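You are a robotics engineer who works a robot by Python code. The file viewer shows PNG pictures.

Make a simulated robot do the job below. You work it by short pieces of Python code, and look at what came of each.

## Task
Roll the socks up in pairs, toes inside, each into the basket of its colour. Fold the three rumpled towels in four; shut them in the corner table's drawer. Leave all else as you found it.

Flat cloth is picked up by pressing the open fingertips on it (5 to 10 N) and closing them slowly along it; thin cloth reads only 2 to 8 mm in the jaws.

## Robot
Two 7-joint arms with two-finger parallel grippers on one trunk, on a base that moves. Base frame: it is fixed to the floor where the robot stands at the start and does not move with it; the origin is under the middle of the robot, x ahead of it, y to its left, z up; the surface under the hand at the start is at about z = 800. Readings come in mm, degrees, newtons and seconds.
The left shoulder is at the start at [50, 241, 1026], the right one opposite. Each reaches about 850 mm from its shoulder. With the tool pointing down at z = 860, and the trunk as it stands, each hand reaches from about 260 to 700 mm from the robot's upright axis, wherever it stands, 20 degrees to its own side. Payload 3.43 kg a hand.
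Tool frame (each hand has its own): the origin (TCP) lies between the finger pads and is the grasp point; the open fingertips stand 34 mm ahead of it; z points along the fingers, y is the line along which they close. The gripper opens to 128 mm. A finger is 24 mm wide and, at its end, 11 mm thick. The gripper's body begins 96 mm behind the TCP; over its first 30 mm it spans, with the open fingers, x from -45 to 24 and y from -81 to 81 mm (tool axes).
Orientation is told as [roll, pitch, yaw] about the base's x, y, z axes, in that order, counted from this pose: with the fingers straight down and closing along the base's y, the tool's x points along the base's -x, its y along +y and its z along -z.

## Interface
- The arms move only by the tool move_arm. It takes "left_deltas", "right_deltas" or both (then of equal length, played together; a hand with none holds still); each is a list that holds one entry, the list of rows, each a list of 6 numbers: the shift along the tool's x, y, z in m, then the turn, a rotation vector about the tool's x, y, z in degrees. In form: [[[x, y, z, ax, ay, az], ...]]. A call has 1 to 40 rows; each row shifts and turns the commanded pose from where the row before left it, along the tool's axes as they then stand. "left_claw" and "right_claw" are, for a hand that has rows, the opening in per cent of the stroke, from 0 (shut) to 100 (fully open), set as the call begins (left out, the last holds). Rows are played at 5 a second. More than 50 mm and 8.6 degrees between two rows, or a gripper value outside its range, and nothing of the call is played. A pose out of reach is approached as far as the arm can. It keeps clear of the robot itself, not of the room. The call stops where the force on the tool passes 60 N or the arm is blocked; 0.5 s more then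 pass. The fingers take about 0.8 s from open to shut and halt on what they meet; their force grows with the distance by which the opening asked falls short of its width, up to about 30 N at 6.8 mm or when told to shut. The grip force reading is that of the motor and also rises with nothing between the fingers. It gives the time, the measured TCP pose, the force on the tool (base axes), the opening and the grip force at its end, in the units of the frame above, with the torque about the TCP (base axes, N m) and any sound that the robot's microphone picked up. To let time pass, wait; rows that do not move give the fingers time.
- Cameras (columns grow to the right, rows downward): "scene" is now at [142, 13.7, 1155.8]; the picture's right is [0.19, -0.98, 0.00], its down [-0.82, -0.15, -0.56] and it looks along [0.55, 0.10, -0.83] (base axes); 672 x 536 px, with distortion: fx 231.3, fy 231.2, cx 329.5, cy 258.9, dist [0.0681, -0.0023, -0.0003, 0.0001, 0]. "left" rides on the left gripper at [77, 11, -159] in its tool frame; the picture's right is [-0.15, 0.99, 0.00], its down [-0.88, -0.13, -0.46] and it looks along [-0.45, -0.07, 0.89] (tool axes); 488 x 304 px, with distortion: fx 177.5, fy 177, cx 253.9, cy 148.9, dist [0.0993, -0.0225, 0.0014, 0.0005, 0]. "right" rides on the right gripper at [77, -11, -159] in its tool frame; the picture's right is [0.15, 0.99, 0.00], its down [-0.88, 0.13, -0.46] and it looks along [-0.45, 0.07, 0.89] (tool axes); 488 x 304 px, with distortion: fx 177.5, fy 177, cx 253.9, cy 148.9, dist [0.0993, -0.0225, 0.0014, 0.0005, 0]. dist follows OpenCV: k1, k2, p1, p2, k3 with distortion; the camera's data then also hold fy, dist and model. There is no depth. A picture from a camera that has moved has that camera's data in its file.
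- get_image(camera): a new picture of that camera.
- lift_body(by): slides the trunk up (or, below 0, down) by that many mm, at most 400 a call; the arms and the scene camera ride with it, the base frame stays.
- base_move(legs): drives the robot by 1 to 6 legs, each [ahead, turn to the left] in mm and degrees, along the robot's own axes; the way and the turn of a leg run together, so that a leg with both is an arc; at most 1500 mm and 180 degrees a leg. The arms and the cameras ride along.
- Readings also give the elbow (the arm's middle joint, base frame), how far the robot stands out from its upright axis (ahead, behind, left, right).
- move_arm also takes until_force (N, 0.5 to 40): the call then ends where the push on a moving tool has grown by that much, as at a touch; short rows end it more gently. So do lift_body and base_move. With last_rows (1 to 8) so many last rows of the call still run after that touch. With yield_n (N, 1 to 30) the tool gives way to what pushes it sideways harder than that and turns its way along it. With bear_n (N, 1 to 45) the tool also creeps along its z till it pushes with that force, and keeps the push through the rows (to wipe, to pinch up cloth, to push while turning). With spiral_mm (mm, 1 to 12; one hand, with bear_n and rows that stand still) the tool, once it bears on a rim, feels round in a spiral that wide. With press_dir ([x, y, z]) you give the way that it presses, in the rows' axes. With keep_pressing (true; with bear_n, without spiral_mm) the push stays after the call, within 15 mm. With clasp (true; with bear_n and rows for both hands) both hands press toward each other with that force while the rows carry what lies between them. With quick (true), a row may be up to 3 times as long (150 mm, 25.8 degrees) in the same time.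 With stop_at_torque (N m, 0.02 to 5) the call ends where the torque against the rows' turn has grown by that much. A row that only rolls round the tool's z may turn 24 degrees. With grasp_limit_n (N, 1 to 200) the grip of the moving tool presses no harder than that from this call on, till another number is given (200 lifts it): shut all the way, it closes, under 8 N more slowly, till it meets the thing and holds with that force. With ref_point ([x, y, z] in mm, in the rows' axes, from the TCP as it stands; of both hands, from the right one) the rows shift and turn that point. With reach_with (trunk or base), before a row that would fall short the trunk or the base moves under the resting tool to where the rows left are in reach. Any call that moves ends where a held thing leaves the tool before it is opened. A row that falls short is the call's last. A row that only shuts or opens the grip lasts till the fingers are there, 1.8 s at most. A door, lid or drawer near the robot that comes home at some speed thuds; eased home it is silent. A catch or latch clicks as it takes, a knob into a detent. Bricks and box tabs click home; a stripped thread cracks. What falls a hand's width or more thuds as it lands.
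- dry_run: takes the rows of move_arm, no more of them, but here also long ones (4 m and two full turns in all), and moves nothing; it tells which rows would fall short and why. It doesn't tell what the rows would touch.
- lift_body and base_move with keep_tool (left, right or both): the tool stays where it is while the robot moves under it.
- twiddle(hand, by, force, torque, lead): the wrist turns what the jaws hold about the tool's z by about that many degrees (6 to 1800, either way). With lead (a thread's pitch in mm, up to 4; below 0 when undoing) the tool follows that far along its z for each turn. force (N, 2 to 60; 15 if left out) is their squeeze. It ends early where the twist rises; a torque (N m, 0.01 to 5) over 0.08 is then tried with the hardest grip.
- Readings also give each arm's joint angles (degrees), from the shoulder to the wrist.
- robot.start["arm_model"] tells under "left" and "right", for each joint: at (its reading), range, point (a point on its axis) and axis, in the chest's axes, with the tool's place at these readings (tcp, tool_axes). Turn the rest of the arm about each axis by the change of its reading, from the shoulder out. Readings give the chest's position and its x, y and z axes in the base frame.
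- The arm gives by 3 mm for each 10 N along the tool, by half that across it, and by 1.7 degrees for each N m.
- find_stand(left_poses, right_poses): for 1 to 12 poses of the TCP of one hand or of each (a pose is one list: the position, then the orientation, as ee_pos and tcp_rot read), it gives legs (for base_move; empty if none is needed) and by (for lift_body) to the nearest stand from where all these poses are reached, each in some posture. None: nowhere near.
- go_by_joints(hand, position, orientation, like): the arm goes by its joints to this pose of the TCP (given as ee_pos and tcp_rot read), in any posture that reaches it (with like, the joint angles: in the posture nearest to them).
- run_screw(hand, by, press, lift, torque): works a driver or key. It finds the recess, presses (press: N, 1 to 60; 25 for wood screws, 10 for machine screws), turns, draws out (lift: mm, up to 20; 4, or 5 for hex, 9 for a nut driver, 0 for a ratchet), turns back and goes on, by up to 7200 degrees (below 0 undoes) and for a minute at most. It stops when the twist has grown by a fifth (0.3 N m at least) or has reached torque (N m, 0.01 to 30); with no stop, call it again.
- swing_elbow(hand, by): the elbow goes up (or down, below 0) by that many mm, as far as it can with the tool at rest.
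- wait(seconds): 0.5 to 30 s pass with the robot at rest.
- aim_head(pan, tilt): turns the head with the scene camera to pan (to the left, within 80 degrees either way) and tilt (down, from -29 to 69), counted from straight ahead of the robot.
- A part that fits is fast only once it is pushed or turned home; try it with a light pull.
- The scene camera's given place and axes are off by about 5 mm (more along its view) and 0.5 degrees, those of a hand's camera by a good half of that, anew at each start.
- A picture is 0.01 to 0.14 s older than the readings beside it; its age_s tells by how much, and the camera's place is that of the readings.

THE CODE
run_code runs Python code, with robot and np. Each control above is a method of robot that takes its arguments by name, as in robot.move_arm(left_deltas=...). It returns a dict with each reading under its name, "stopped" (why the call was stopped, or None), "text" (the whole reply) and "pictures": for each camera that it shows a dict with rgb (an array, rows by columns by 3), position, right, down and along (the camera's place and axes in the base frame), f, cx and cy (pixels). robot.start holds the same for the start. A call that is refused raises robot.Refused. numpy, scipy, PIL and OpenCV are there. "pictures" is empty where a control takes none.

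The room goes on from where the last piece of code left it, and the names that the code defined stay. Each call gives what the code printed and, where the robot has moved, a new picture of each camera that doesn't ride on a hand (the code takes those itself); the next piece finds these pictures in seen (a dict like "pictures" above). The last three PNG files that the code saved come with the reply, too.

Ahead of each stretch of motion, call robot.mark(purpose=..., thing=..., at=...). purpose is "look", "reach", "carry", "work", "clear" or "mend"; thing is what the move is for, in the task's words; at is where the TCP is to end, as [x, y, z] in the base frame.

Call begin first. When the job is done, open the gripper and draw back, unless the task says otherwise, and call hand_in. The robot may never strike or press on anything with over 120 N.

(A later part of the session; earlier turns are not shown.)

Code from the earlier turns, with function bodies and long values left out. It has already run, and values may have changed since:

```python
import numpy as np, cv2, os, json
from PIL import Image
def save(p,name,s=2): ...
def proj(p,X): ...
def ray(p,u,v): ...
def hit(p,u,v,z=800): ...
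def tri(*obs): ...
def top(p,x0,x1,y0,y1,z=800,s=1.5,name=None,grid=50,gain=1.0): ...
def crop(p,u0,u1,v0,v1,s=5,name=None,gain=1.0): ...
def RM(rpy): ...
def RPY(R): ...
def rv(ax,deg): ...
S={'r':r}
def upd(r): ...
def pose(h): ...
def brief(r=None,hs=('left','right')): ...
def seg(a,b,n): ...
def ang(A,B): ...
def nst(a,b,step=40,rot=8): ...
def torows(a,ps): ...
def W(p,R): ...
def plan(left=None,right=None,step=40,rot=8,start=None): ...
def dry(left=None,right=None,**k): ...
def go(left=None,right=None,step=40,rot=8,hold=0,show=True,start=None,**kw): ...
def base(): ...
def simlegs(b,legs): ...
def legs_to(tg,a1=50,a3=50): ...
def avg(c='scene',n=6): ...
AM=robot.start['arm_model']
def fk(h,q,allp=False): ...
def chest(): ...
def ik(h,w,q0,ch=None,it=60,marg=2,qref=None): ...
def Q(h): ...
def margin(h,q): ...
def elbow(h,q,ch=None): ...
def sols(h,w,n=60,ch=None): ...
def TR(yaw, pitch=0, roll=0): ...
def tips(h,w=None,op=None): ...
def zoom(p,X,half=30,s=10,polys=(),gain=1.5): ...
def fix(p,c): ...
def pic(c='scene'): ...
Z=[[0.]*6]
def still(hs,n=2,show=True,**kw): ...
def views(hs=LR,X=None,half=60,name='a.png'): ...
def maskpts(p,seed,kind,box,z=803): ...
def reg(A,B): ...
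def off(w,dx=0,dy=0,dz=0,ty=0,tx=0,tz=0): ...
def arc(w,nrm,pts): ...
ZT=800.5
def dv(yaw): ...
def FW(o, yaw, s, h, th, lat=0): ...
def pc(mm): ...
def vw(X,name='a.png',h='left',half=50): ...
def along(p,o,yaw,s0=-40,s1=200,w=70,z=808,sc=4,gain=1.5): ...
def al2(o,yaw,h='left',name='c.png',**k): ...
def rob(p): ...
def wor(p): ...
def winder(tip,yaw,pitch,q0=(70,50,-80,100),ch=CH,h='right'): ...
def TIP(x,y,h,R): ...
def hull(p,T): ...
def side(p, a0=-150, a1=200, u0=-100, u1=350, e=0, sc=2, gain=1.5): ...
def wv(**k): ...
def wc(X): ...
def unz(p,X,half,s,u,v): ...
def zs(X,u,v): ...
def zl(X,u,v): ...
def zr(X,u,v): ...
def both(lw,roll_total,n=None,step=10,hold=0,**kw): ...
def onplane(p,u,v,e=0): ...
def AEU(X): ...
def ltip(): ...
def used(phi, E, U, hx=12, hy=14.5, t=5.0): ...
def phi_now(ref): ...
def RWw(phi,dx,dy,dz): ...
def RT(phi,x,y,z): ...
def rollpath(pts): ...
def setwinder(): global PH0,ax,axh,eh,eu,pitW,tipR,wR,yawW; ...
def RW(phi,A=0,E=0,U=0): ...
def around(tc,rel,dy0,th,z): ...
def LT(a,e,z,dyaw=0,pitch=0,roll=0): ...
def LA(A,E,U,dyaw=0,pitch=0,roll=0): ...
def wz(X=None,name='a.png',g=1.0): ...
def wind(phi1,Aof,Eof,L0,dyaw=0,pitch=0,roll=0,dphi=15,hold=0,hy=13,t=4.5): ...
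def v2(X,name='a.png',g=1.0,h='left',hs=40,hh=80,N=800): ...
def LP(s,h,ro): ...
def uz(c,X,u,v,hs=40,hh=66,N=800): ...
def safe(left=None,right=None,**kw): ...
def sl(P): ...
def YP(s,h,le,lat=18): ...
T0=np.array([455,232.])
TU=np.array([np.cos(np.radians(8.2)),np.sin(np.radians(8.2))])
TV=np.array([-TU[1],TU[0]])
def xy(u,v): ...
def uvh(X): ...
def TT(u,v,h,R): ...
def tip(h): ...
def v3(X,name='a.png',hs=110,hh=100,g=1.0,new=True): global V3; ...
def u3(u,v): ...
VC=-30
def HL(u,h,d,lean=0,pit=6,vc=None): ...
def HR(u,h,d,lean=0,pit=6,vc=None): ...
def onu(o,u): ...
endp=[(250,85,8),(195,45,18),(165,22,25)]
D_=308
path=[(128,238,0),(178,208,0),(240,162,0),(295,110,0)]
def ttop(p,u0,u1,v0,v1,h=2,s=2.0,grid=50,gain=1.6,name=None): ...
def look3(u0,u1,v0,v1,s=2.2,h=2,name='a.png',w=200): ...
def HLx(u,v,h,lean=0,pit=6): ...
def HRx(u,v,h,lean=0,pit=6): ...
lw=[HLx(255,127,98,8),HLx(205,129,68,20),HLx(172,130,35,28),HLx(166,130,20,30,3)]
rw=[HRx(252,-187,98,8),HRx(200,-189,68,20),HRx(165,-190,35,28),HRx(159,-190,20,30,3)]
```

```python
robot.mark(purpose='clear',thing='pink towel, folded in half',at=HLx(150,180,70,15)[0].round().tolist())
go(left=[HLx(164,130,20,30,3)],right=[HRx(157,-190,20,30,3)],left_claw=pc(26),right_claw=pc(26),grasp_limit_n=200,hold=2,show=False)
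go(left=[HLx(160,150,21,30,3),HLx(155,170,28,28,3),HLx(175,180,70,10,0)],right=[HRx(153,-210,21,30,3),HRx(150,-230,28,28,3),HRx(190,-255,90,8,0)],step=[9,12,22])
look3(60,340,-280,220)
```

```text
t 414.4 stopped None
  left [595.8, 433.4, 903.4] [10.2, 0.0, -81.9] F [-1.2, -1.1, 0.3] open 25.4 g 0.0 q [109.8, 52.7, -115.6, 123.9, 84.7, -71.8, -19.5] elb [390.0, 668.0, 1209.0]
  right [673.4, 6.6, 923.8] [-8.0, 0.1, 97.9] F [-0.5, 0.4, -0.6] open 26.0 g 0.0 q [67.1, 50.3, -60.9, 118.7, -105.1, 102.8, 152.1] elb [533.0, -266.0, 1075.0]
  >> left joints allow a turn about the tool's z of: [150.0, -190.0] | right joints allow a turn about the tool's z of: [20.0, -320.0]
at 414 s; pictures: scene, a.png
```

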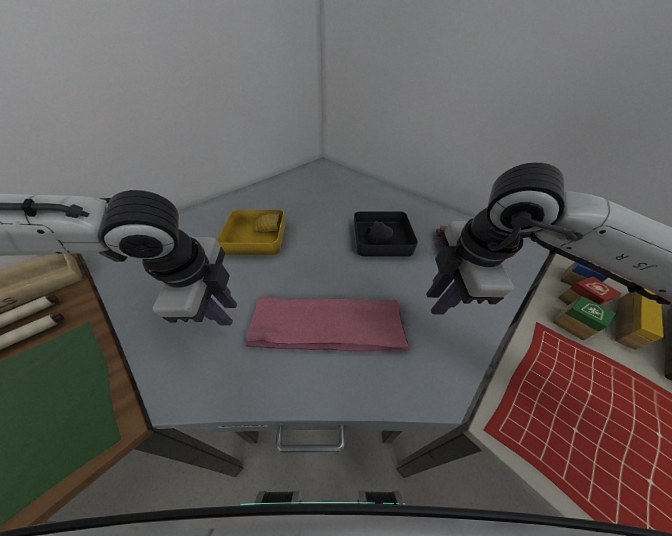

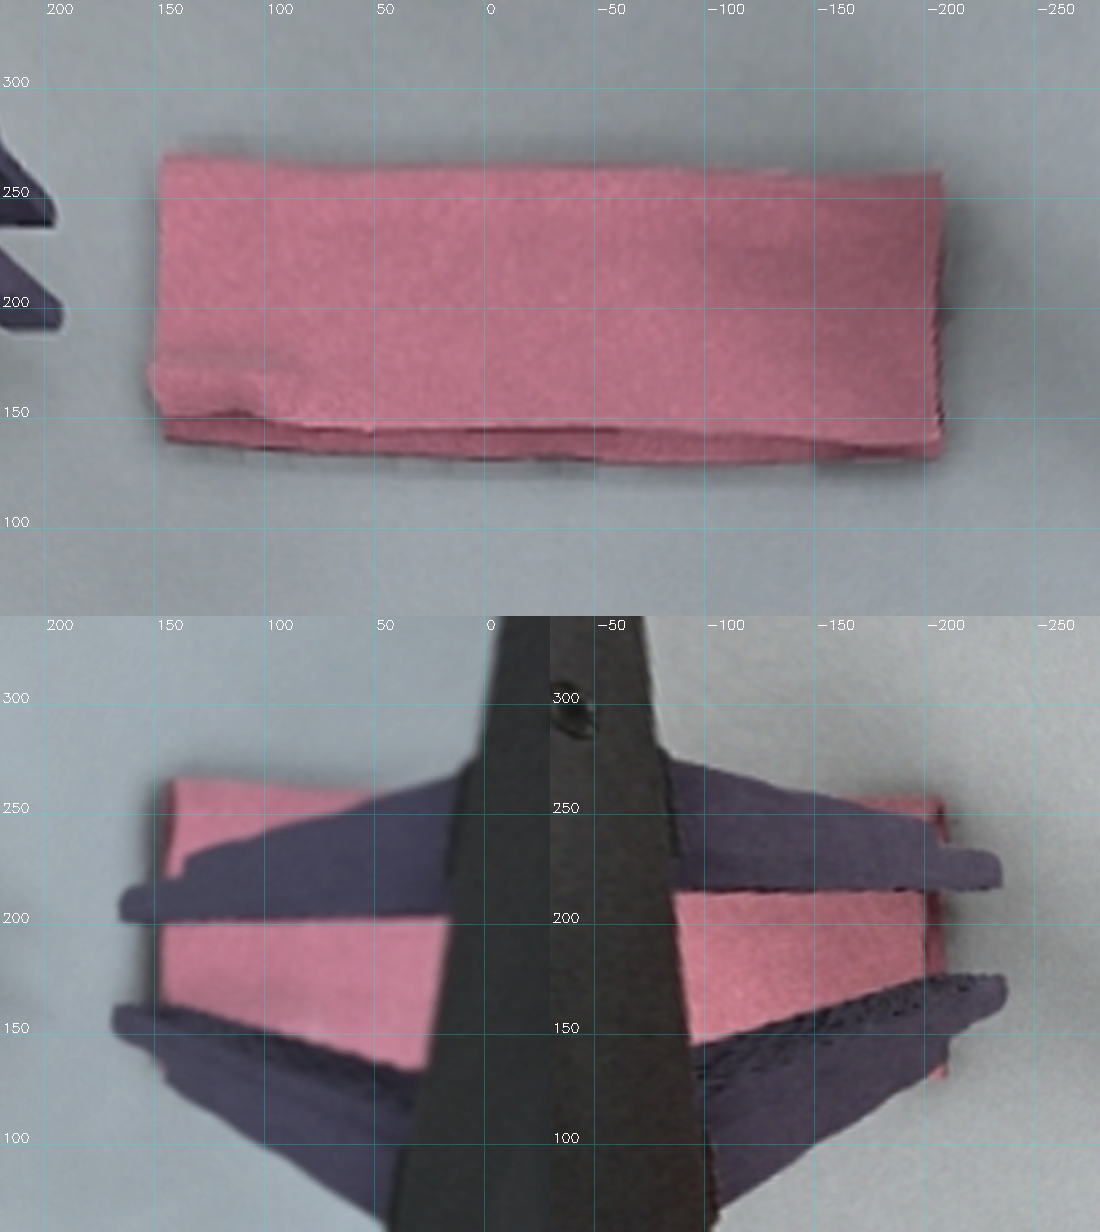

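```python
robot.mark(purpose='reach',thing='pink towel, left end',at=TT(198,131,6,TR(8.2))[0].round().tolist())
safe(left=[TT(190,155,55,TR(-35,0,0)),TT(198,131,25,TR(8.2,0,-5)),TT(198,131,8,TR(8.2,0,-5))],step=[22,18,9],rot=8.5,left_claw=pc(48),show=False)
still(['left'],4,bear_n=8,grasp_limit_n=26)
q=pic('left')
r=upd(robot.move_arm(left_deltas=[Z*2+[[0,0,0,.7,0,0]]*8],bear_n=8,left_claw=0,ref_point=[0,0,34])); brief(r,['left'])
q2=pic('left')
Image.fromarray(np.vstack([np.hstack([crop(x,184,324,70,170,5.5,gain=1.5) for x in(q,q2)])])).save('a.png'); print(uvh(tip('left')))
```

```text
t 418.5 stopped None
  left [632.6, 392.4, 837.5] [-5.4, -0.3, 8.2] F [-1.3, -0.2, 9.1] open 48.4 g 0.1 q [99.1, 40.7, -116.0, 105.0, 94.3, -64.1, 61.2] elb [448.0, 629.0, 1179.0]
  >> left joints allow a turn about the tool's z of: [230.0, -110.0]
t 422.2 stopped None
  left [632.2, 395.5, 844.0] [-10.9, -0.3, 8.1] F [-3.4, -1.2, 8.3] open 6.2 g 23.7 q [98.1, 45.4, -114.0, 105.7, 96.8, -61.7, 56.3] elb [430.0, 646.0, 1173.0]
  >> left joints allow a turn about the tool's z of: [220.0, -120.0]
[198.9 130.1  10.1]
at 422 s; pictures: scene, a.png
```

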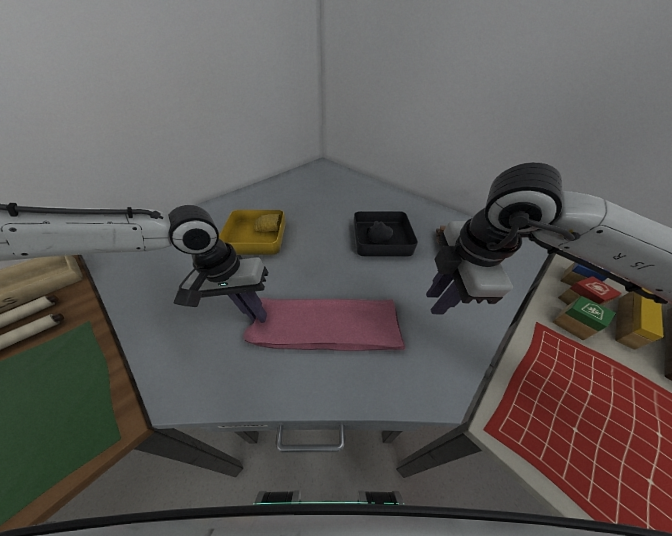

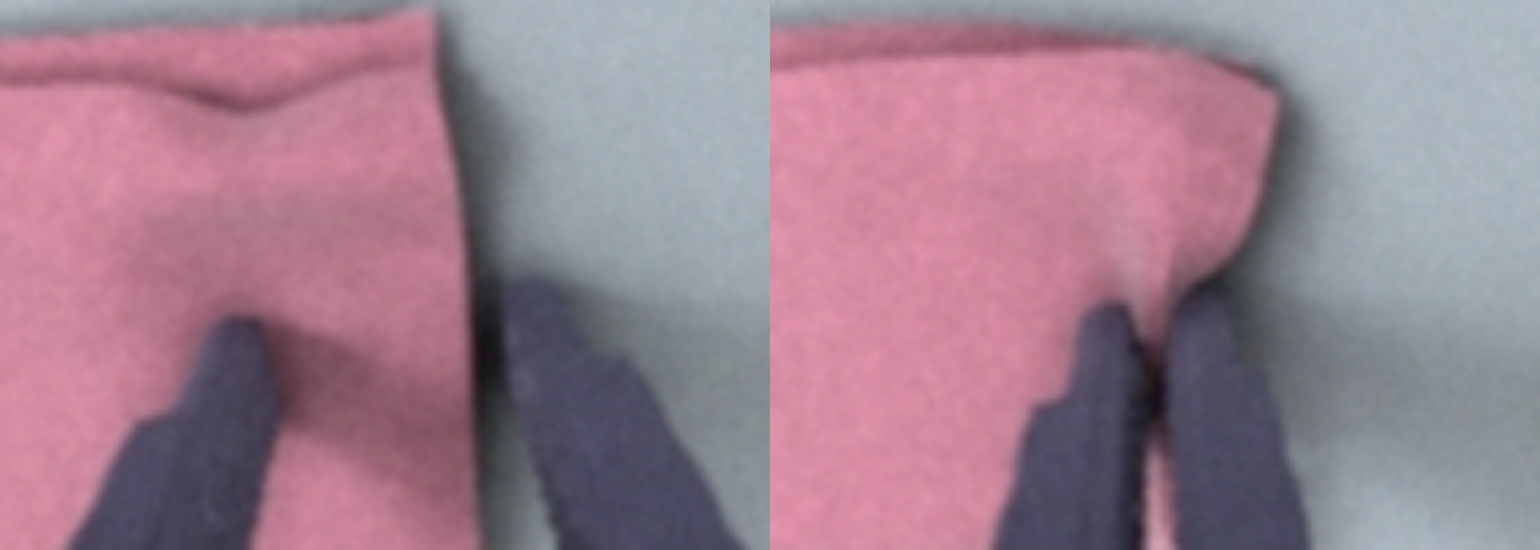

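```python
robot.mark(purpose='work',thing='pink towel: second fold',at=TT(198,203,22,TR(8.2,0,35))[0].round().tolist())
go(left=[TT(199,132,30,TR(8.2,0,-10)),TT(199,138,55,TR(8.2,0,-8))],step=12)
v3(tip('left')-[0,0,25],hs=45,hh=60)
```

```text
t 423.6 stopped None
  left [631.3, 402.4, 885.4] [-7.9, 0.2, 8.1] F [-1.2, -1.9, -0.2] open 5.0 g 26.3 q [102.8, 45.6, -111.7, 106.7, 99.7, -69.0, 57.1] elb [427.0, 646.0, 1192.0]
  >> left joints allow a turn about the tool's z of: [230.0, -120.0]
at 424 s; pictures: scene, a.png
```

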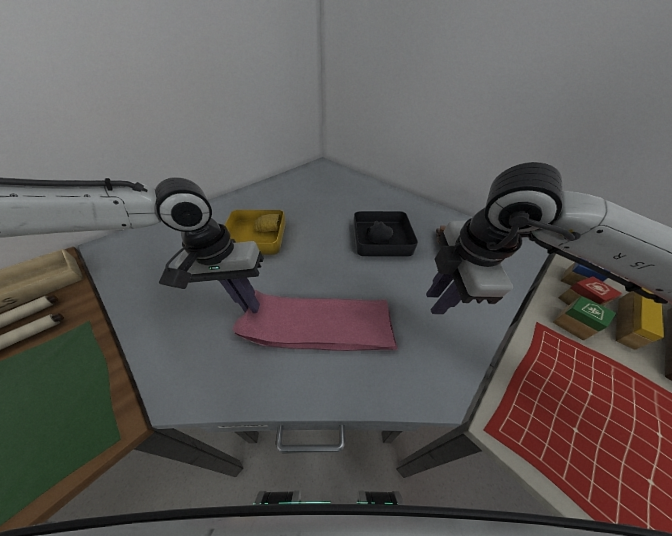

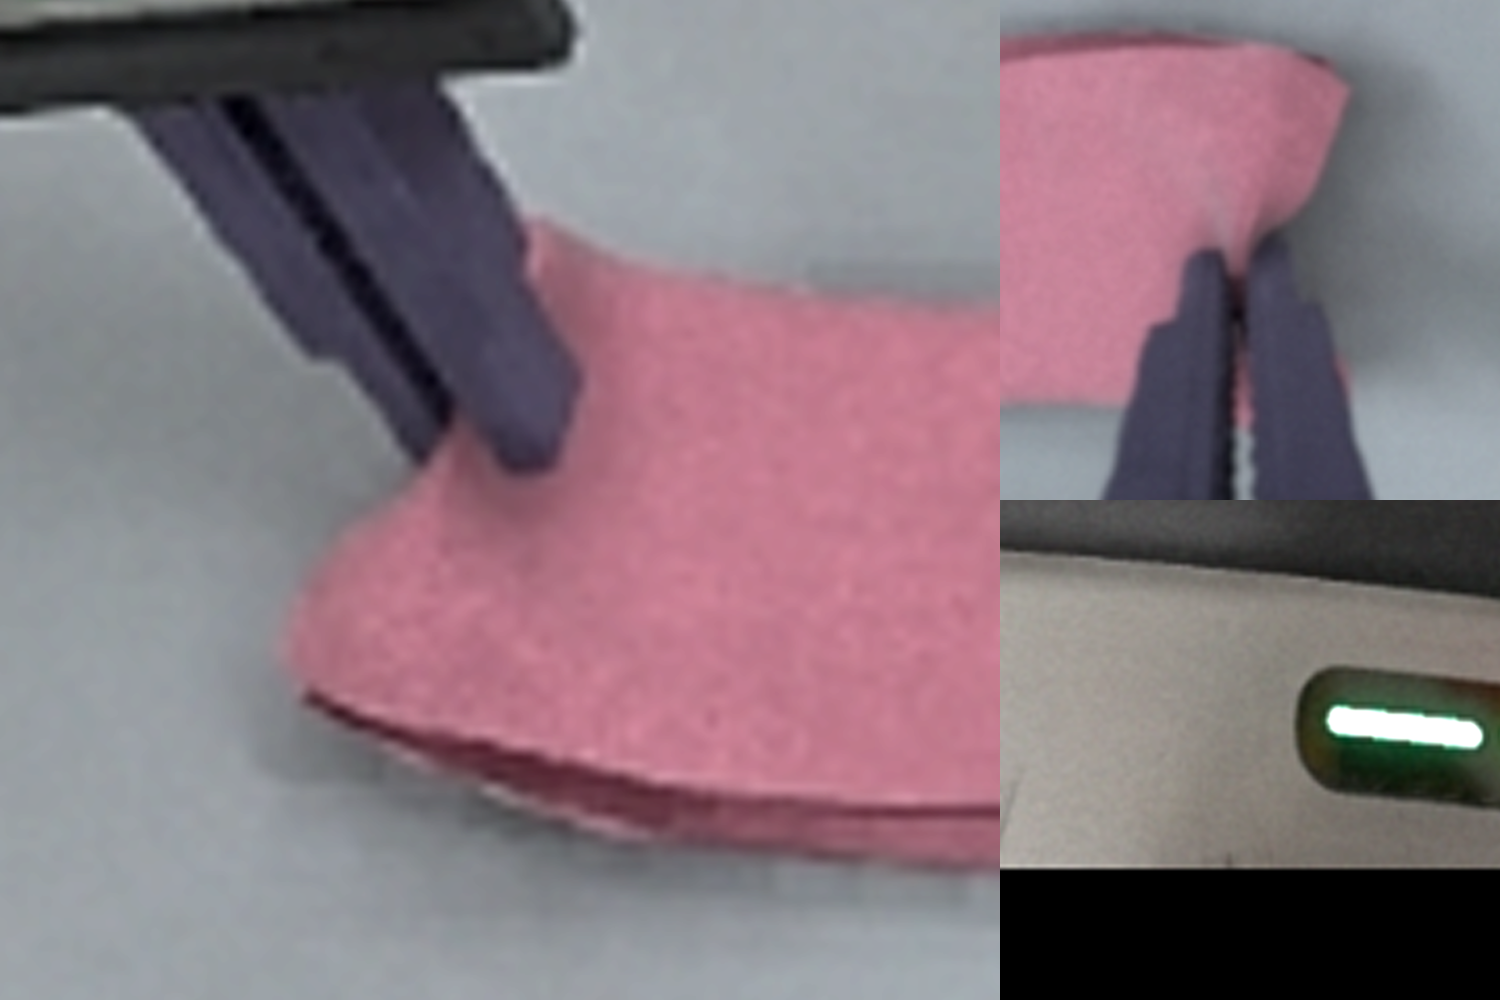

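```python
print(uvh(tip('left')))
for o in [[(285,650),(1349,92)],[(305,697),(1338,72)]]:
    a,e=tri(*[u3(*x) for x in o]); print(uvh(a),e)
X=tip('left')
Image.fromarray(np.hstack([zoom(avg('scene',12),X+[-50,0,-30],24,18,gain=1.9),zoom(avg('left',12),X+[-40,0,-20],48,9,gain=1.6)])).save('a.png')
```

```text
[198.7 138.8  51.2]
[156.2 169.8  40. ] [3.9, 3.9]
[152.1 167.3  30.3] [3.5, 3.5]
at 424 s; pictures: a.png
```

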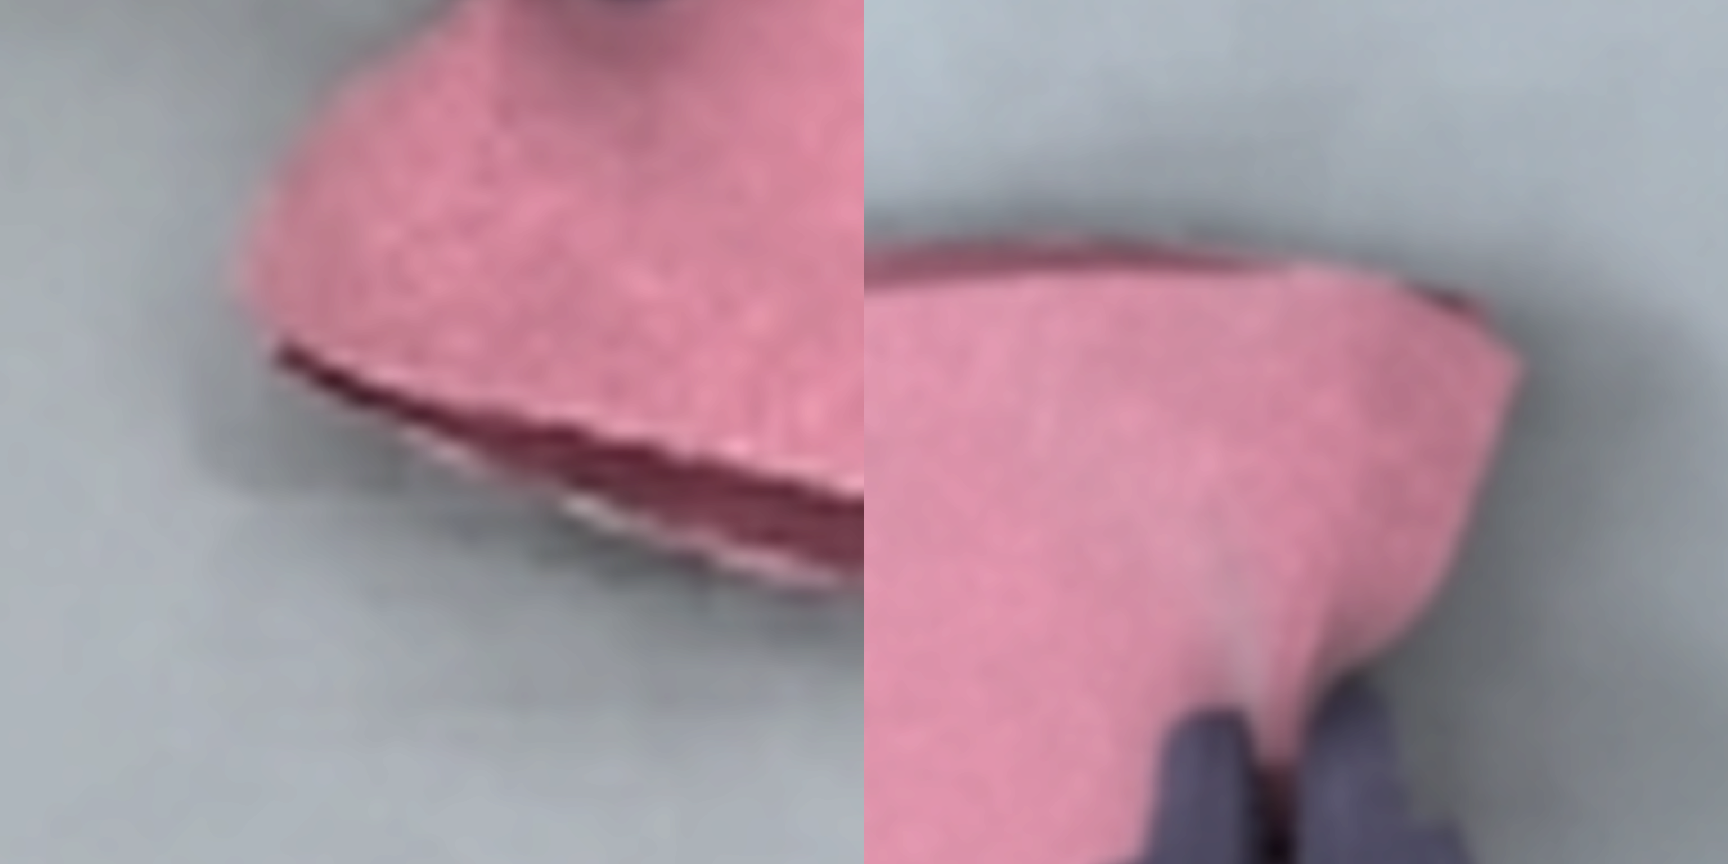

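```python
R8=lambda ro=0,pi=0: TR(8.2,pi,ro)
safe(left=[TT(199,190,95,R8(-5)),TT(199,290,128,R8(0)),TT(199,398,138,R8(0))],step=[14,20,18],hold=1)
for cc in('scene','left'): S[cc]=avg(cc,3)
Image.fromarray(np.vstack([ttop(S['scene'],90,310,100,500,s=2.5),ttop(S['left'],90,310,100,500,s=2.5,gain=1.4)])).save('a.png')
Image.fromarray(zoom(S['scene'],np.r_[xy(199,320),850],80,6,gain=1.8)).save('b.png')
```

```text
t 427.6 stopped None
  left [593.9, 653.7, 973.1] [0.1, -0.1, 8.4] F [-1.3, 0.5, -0.1] open 5.0 g 26.7 q [117.7, 71.2, -113.8, 95.4, 98.7, -91.8, 22.6] elb [298.1, 707.0, 1196.0]
  >> left joints allow a turn about the tool's z of: [190.0, -150.0]
at 428 s; pictures: scene, a.png, b.png
```

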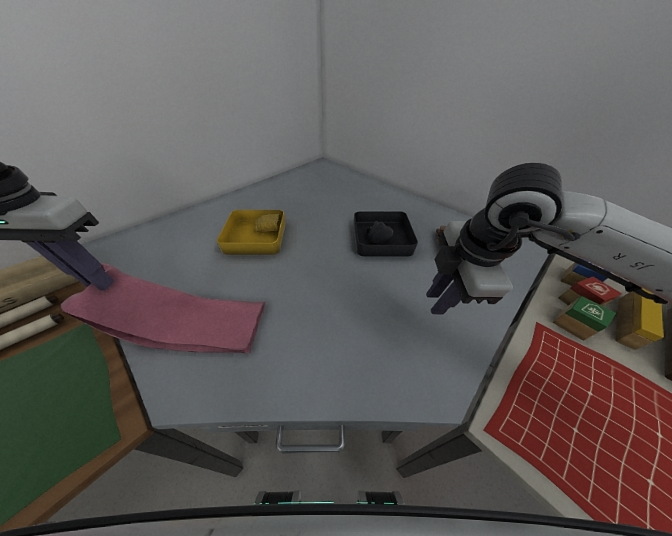

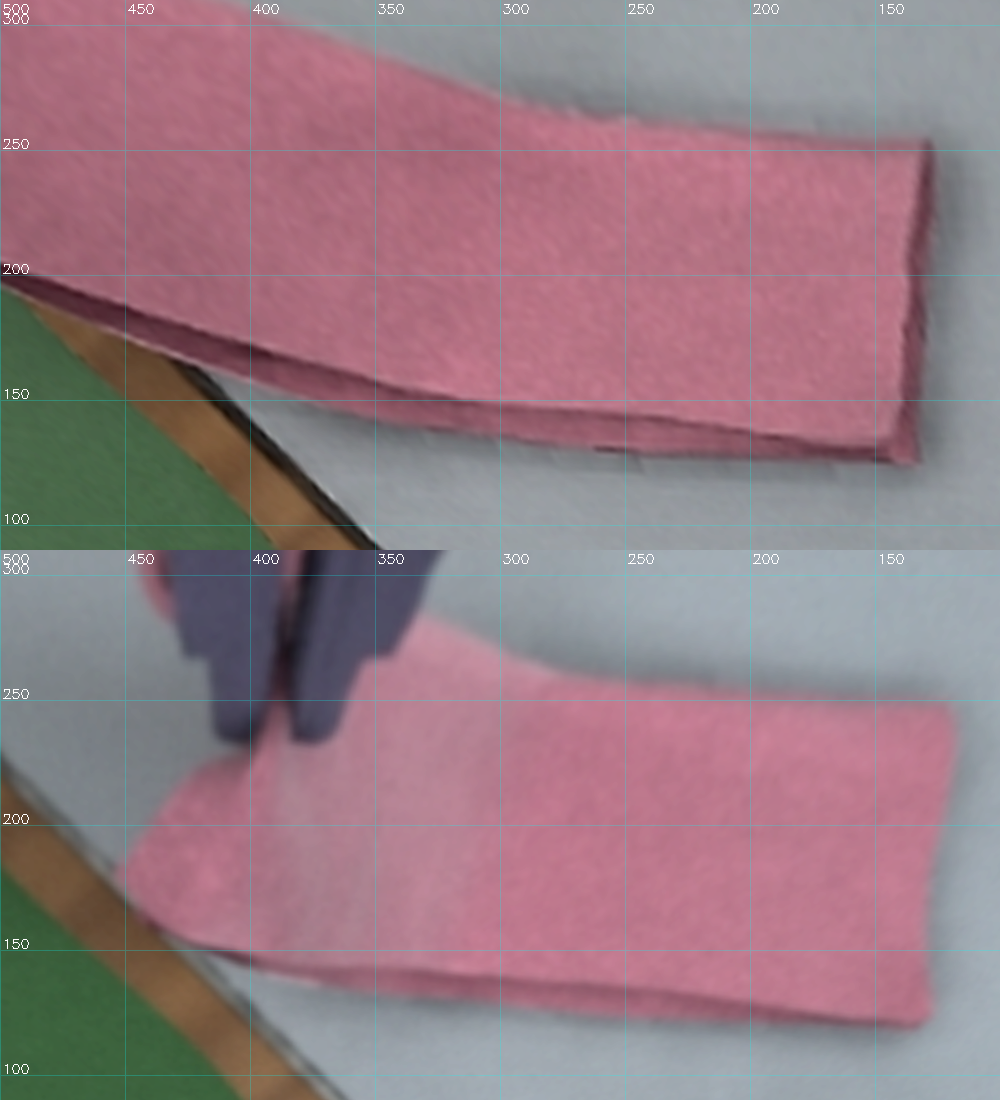

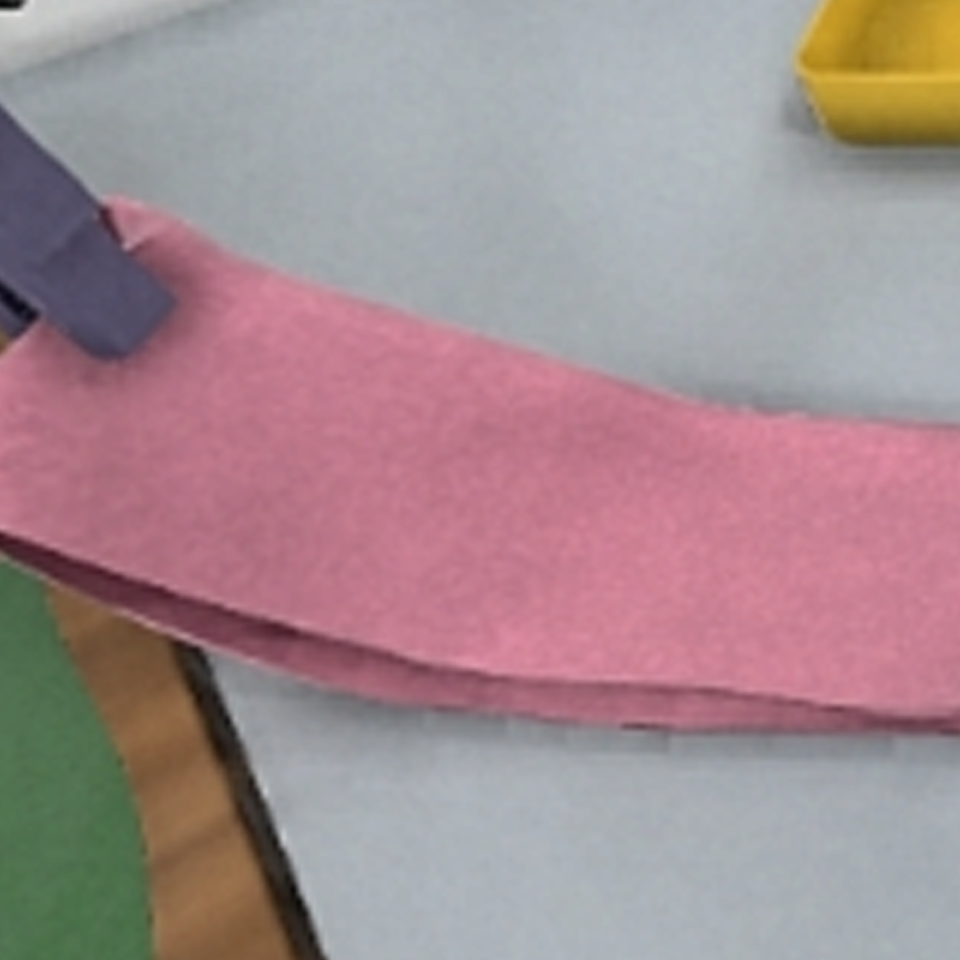

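```python
lw=[TT(196,433,138,R8(0))]
go(left=lw,step=18,show=False)
q=avg('left',2)
lw=[TT(194,385,152,R8(8)),TT(192,320,148,R8(22)),TT(190,255,110,R8(38)),TT(189,210,65,R8(50))]
safe(left=lw,step=20,rot=6,hold=1)
for cc in('scene','left'): S[cc]=avg(cc,3)
Image.fromarray(np.vstack([ttop(q,90,310,100,420,s=2.2,gain=1.4),ttop(S['left'],90,310,100,420,s=2.2,gain=1.4)])).save('a.png')
Image.fromarray(zoom(S['scene'],np.r_[xy(190,230),830],60,8,gain=1.8)).save('b.png')
```

```text
t 432.7 stopped None
  left [615.0, 440.4, 888.1] [50.0, 0.3, 7.6] F [-1.0, -0.3, 0.0] open 4.7 g 25.6 q [99.8, 11.5, -122.4, 93.9, 88.2, -108.3, 77.6] elb [528.0, 496.0, 1190.0]
  >> left joints allow a turn about the tool's z of: [250.0, -90.0]
at 433 s; pictures: scene, a.png, b.png
```

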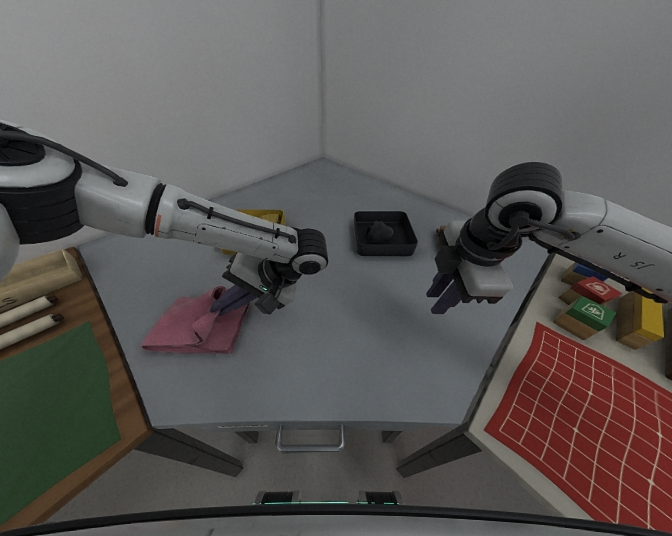

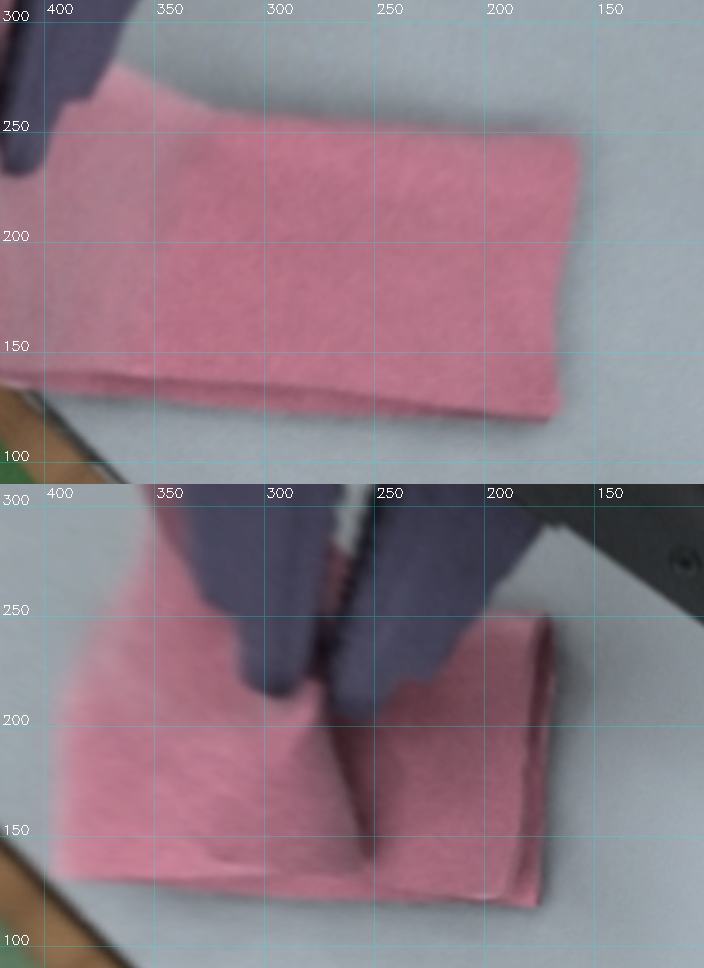

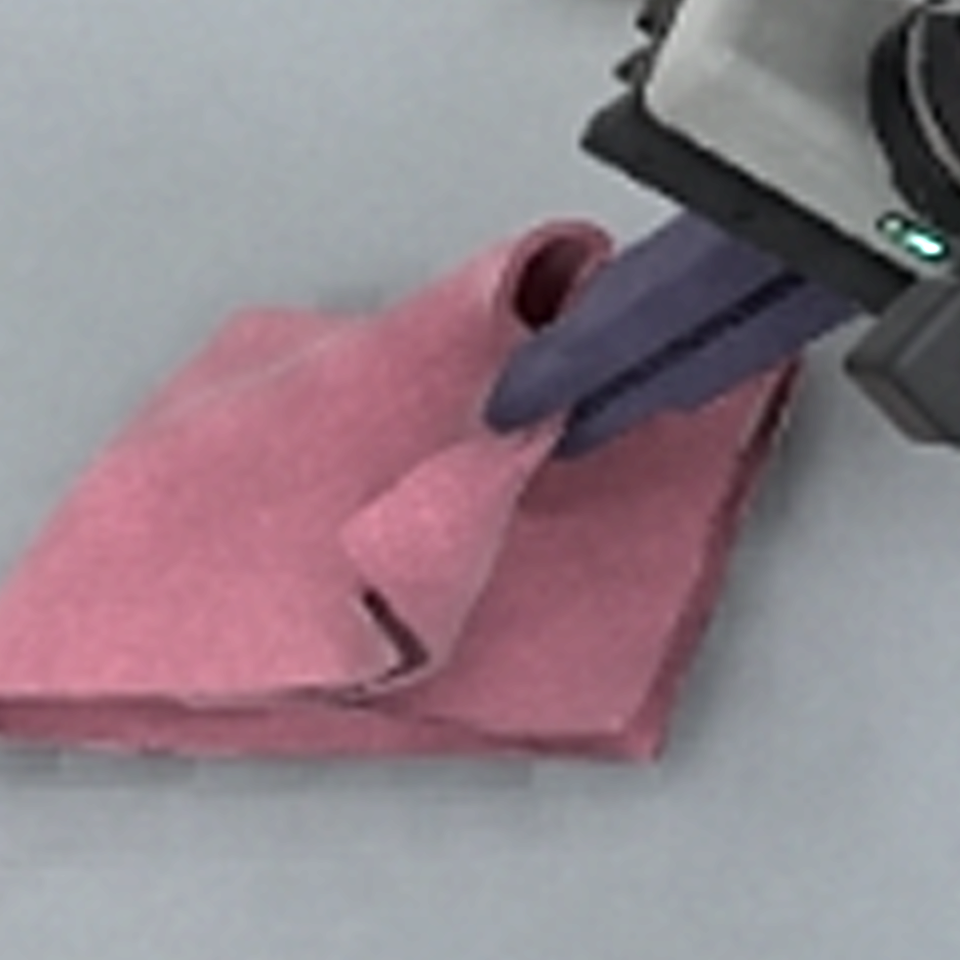

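```python
safe(left=[TT(188,195,42,R8(53)),TT(187,195,29,R8(54))],step=10,rot=4,hold=1)
v3(np.r_[xy(190,230),830],hs=60,hh=70,name='b.png')
robot.mark(purpose='clear',thing='pink towel, folded in four',at=TT(187,110,70,R8(40))[0].round().tolist())
go(left=[TT(187,193,31,R8(54))],left_claw=pc(24),grasp_limit_n=200,hold=2,show=False)
go(left=[TT(187,170,33,R8(54)),TT(187,145,38,R8(52)),TT(187,115,75,R8(35))],step=[9,12,20])
v3(np.r_[xy(190,230),830],hs=60,hh=70)
```

```text
t 434.0 stopped None
  left [616.5, 424.0, 849.5] [53.8, 0.1, 8.4] F [0.0, -1.4, -0.9] open 4.7 g 25.9 q [94.1, 4.5, -125.8, 86.1, 87.6, -107.9, 79.5] elb [539.0, 460.0, 1159.0]
  >> left joints allow a turn about the tool's z of: [250.0, -90.0]
t 437.0 stopped None
  left [626.3, 352.8, 904.0] [35.0, -0.2, 7.9] F [-0.7, -0.6, -1.8] open 23.6 g 0.0 q [103.0, 7.4, -114.9, 91.3, 96.2, -101.4, 78.6] elb [531.0, 473.0, 1210.0]
  >> left joints allow a turn about the tool's z of: [250.0, -90.0]
at 437 s; pictures: scene, b.png, a.png
```

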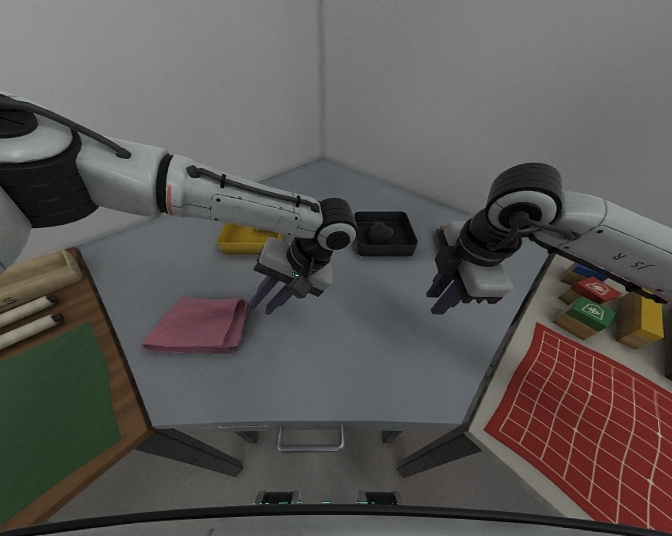

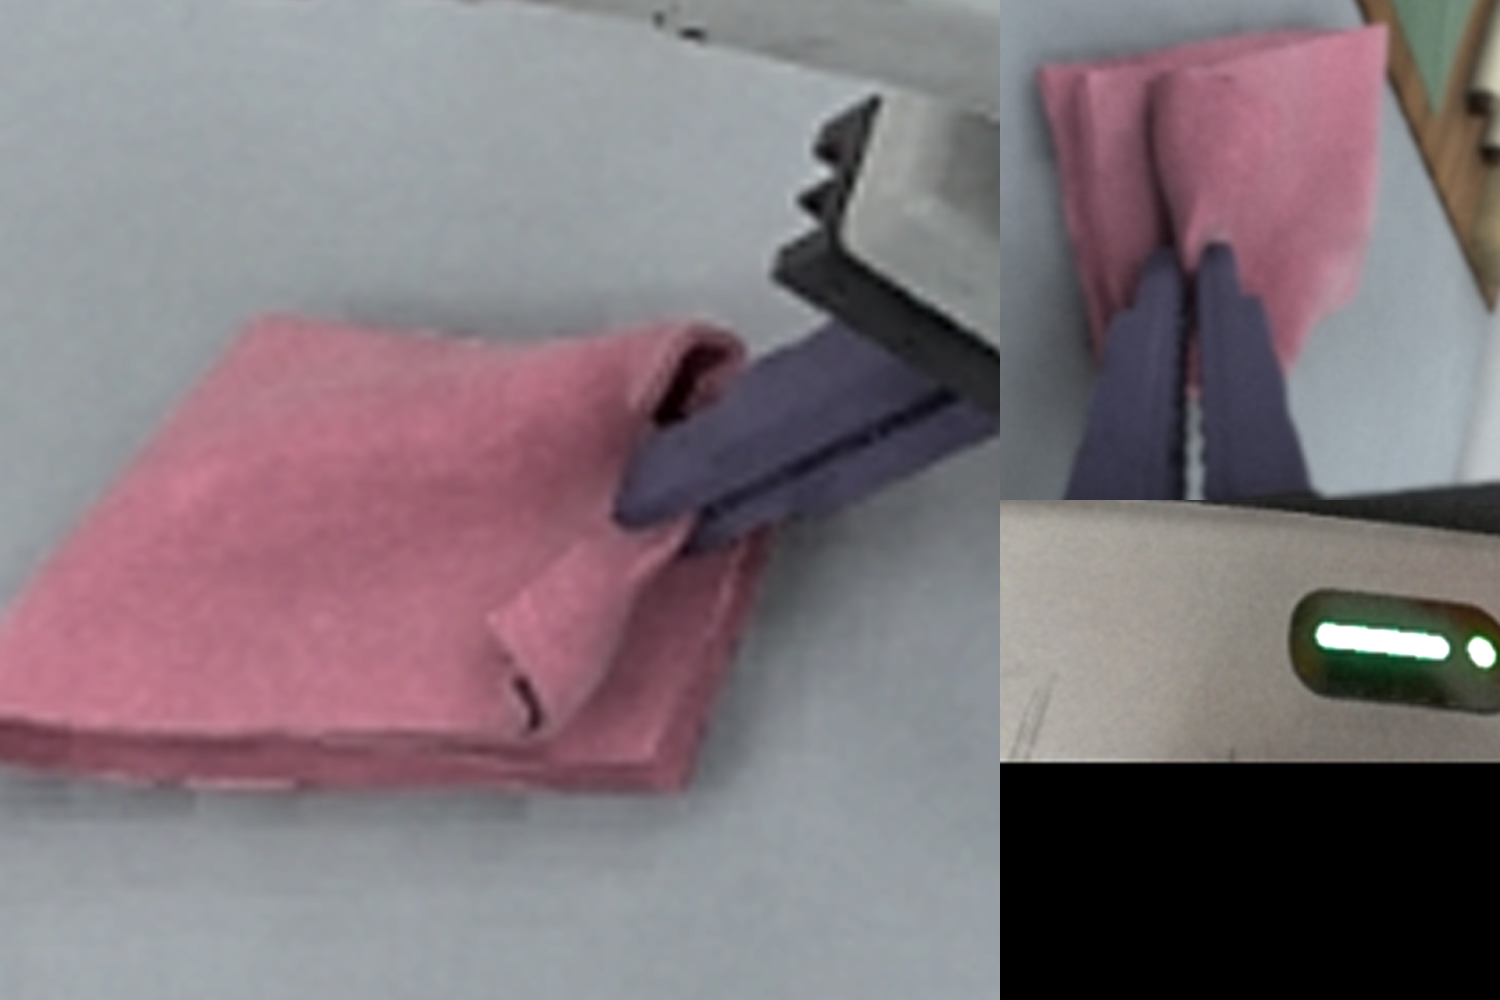

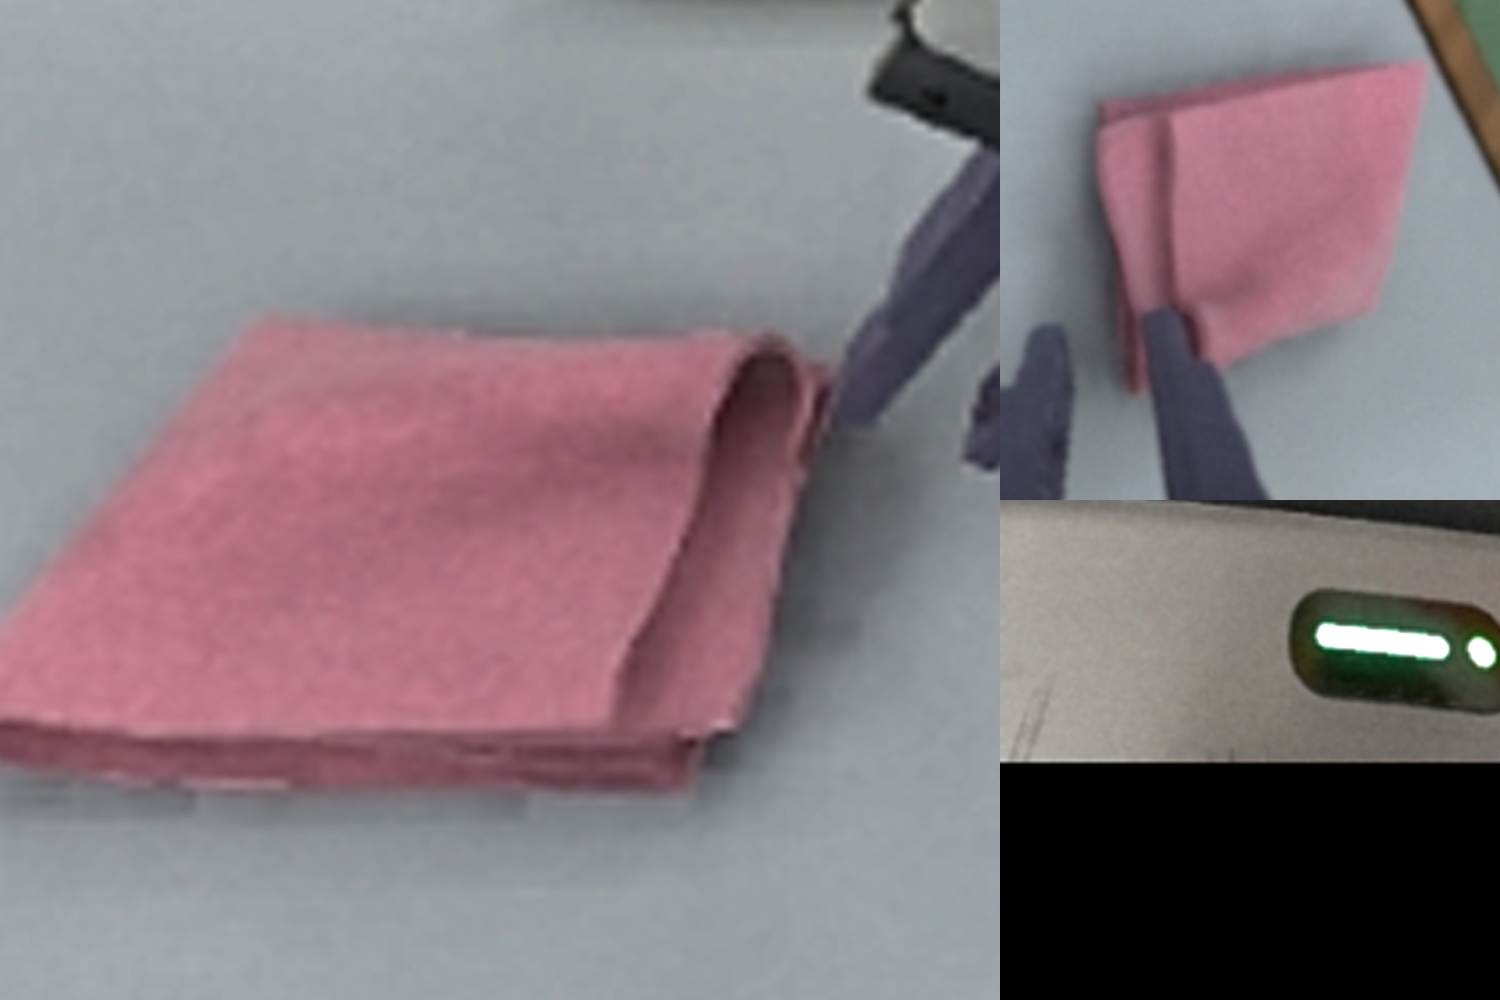

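```python
Image.fromarray(np.hstack([ttop(S['scene'],90,290,130,380,h=10,s=3,grid=25),ttop(S['left'],90,290,130,380,h=10,s=3,grid=25,gain=1.4)])).save('a.png')
save(S['right'],'b.png',3)
print(uvh([860,-122,800]),uvh([895,-215,800]),uvh([1080,-165,800]))
```

```text
[ 350.4 -408.1   -0.5] [ 3.717e+02 -5.052e+02 -5.000e-01] [ 5.620e+02 -4.821e+02 -5.000e-01]
at 437 s; pictures: a.png, b.png
```

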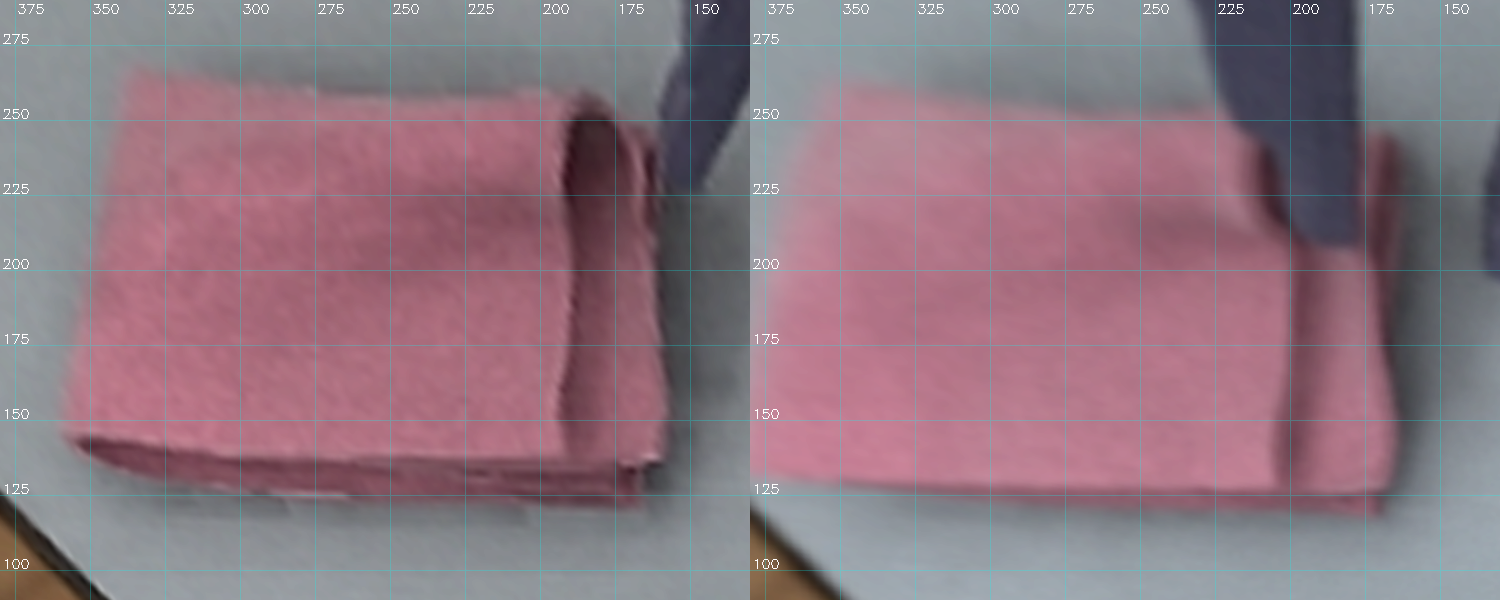

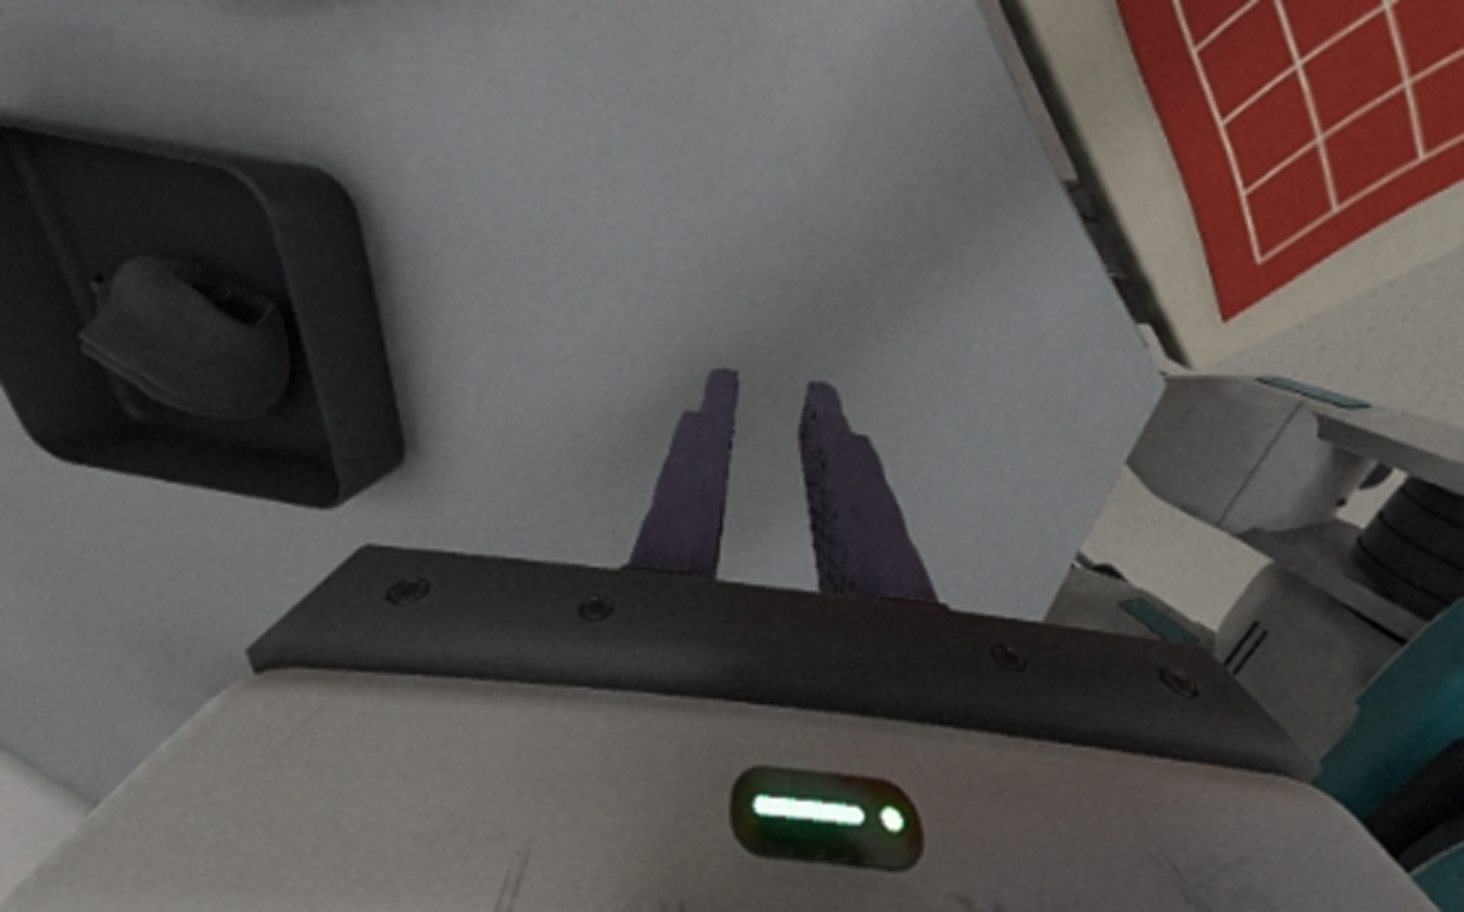

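```python
q=avg('right',16); im=zoom(q,[995,95,820],50,10,gain=2.2); Image.fromarray((255*(im/255.)**.7).astype(np.uint8)).save('a.png'); print(q['position'])
```

```text
[ 673.6  -71.5 1082.8]
at 437 s; pictures: a.png
```

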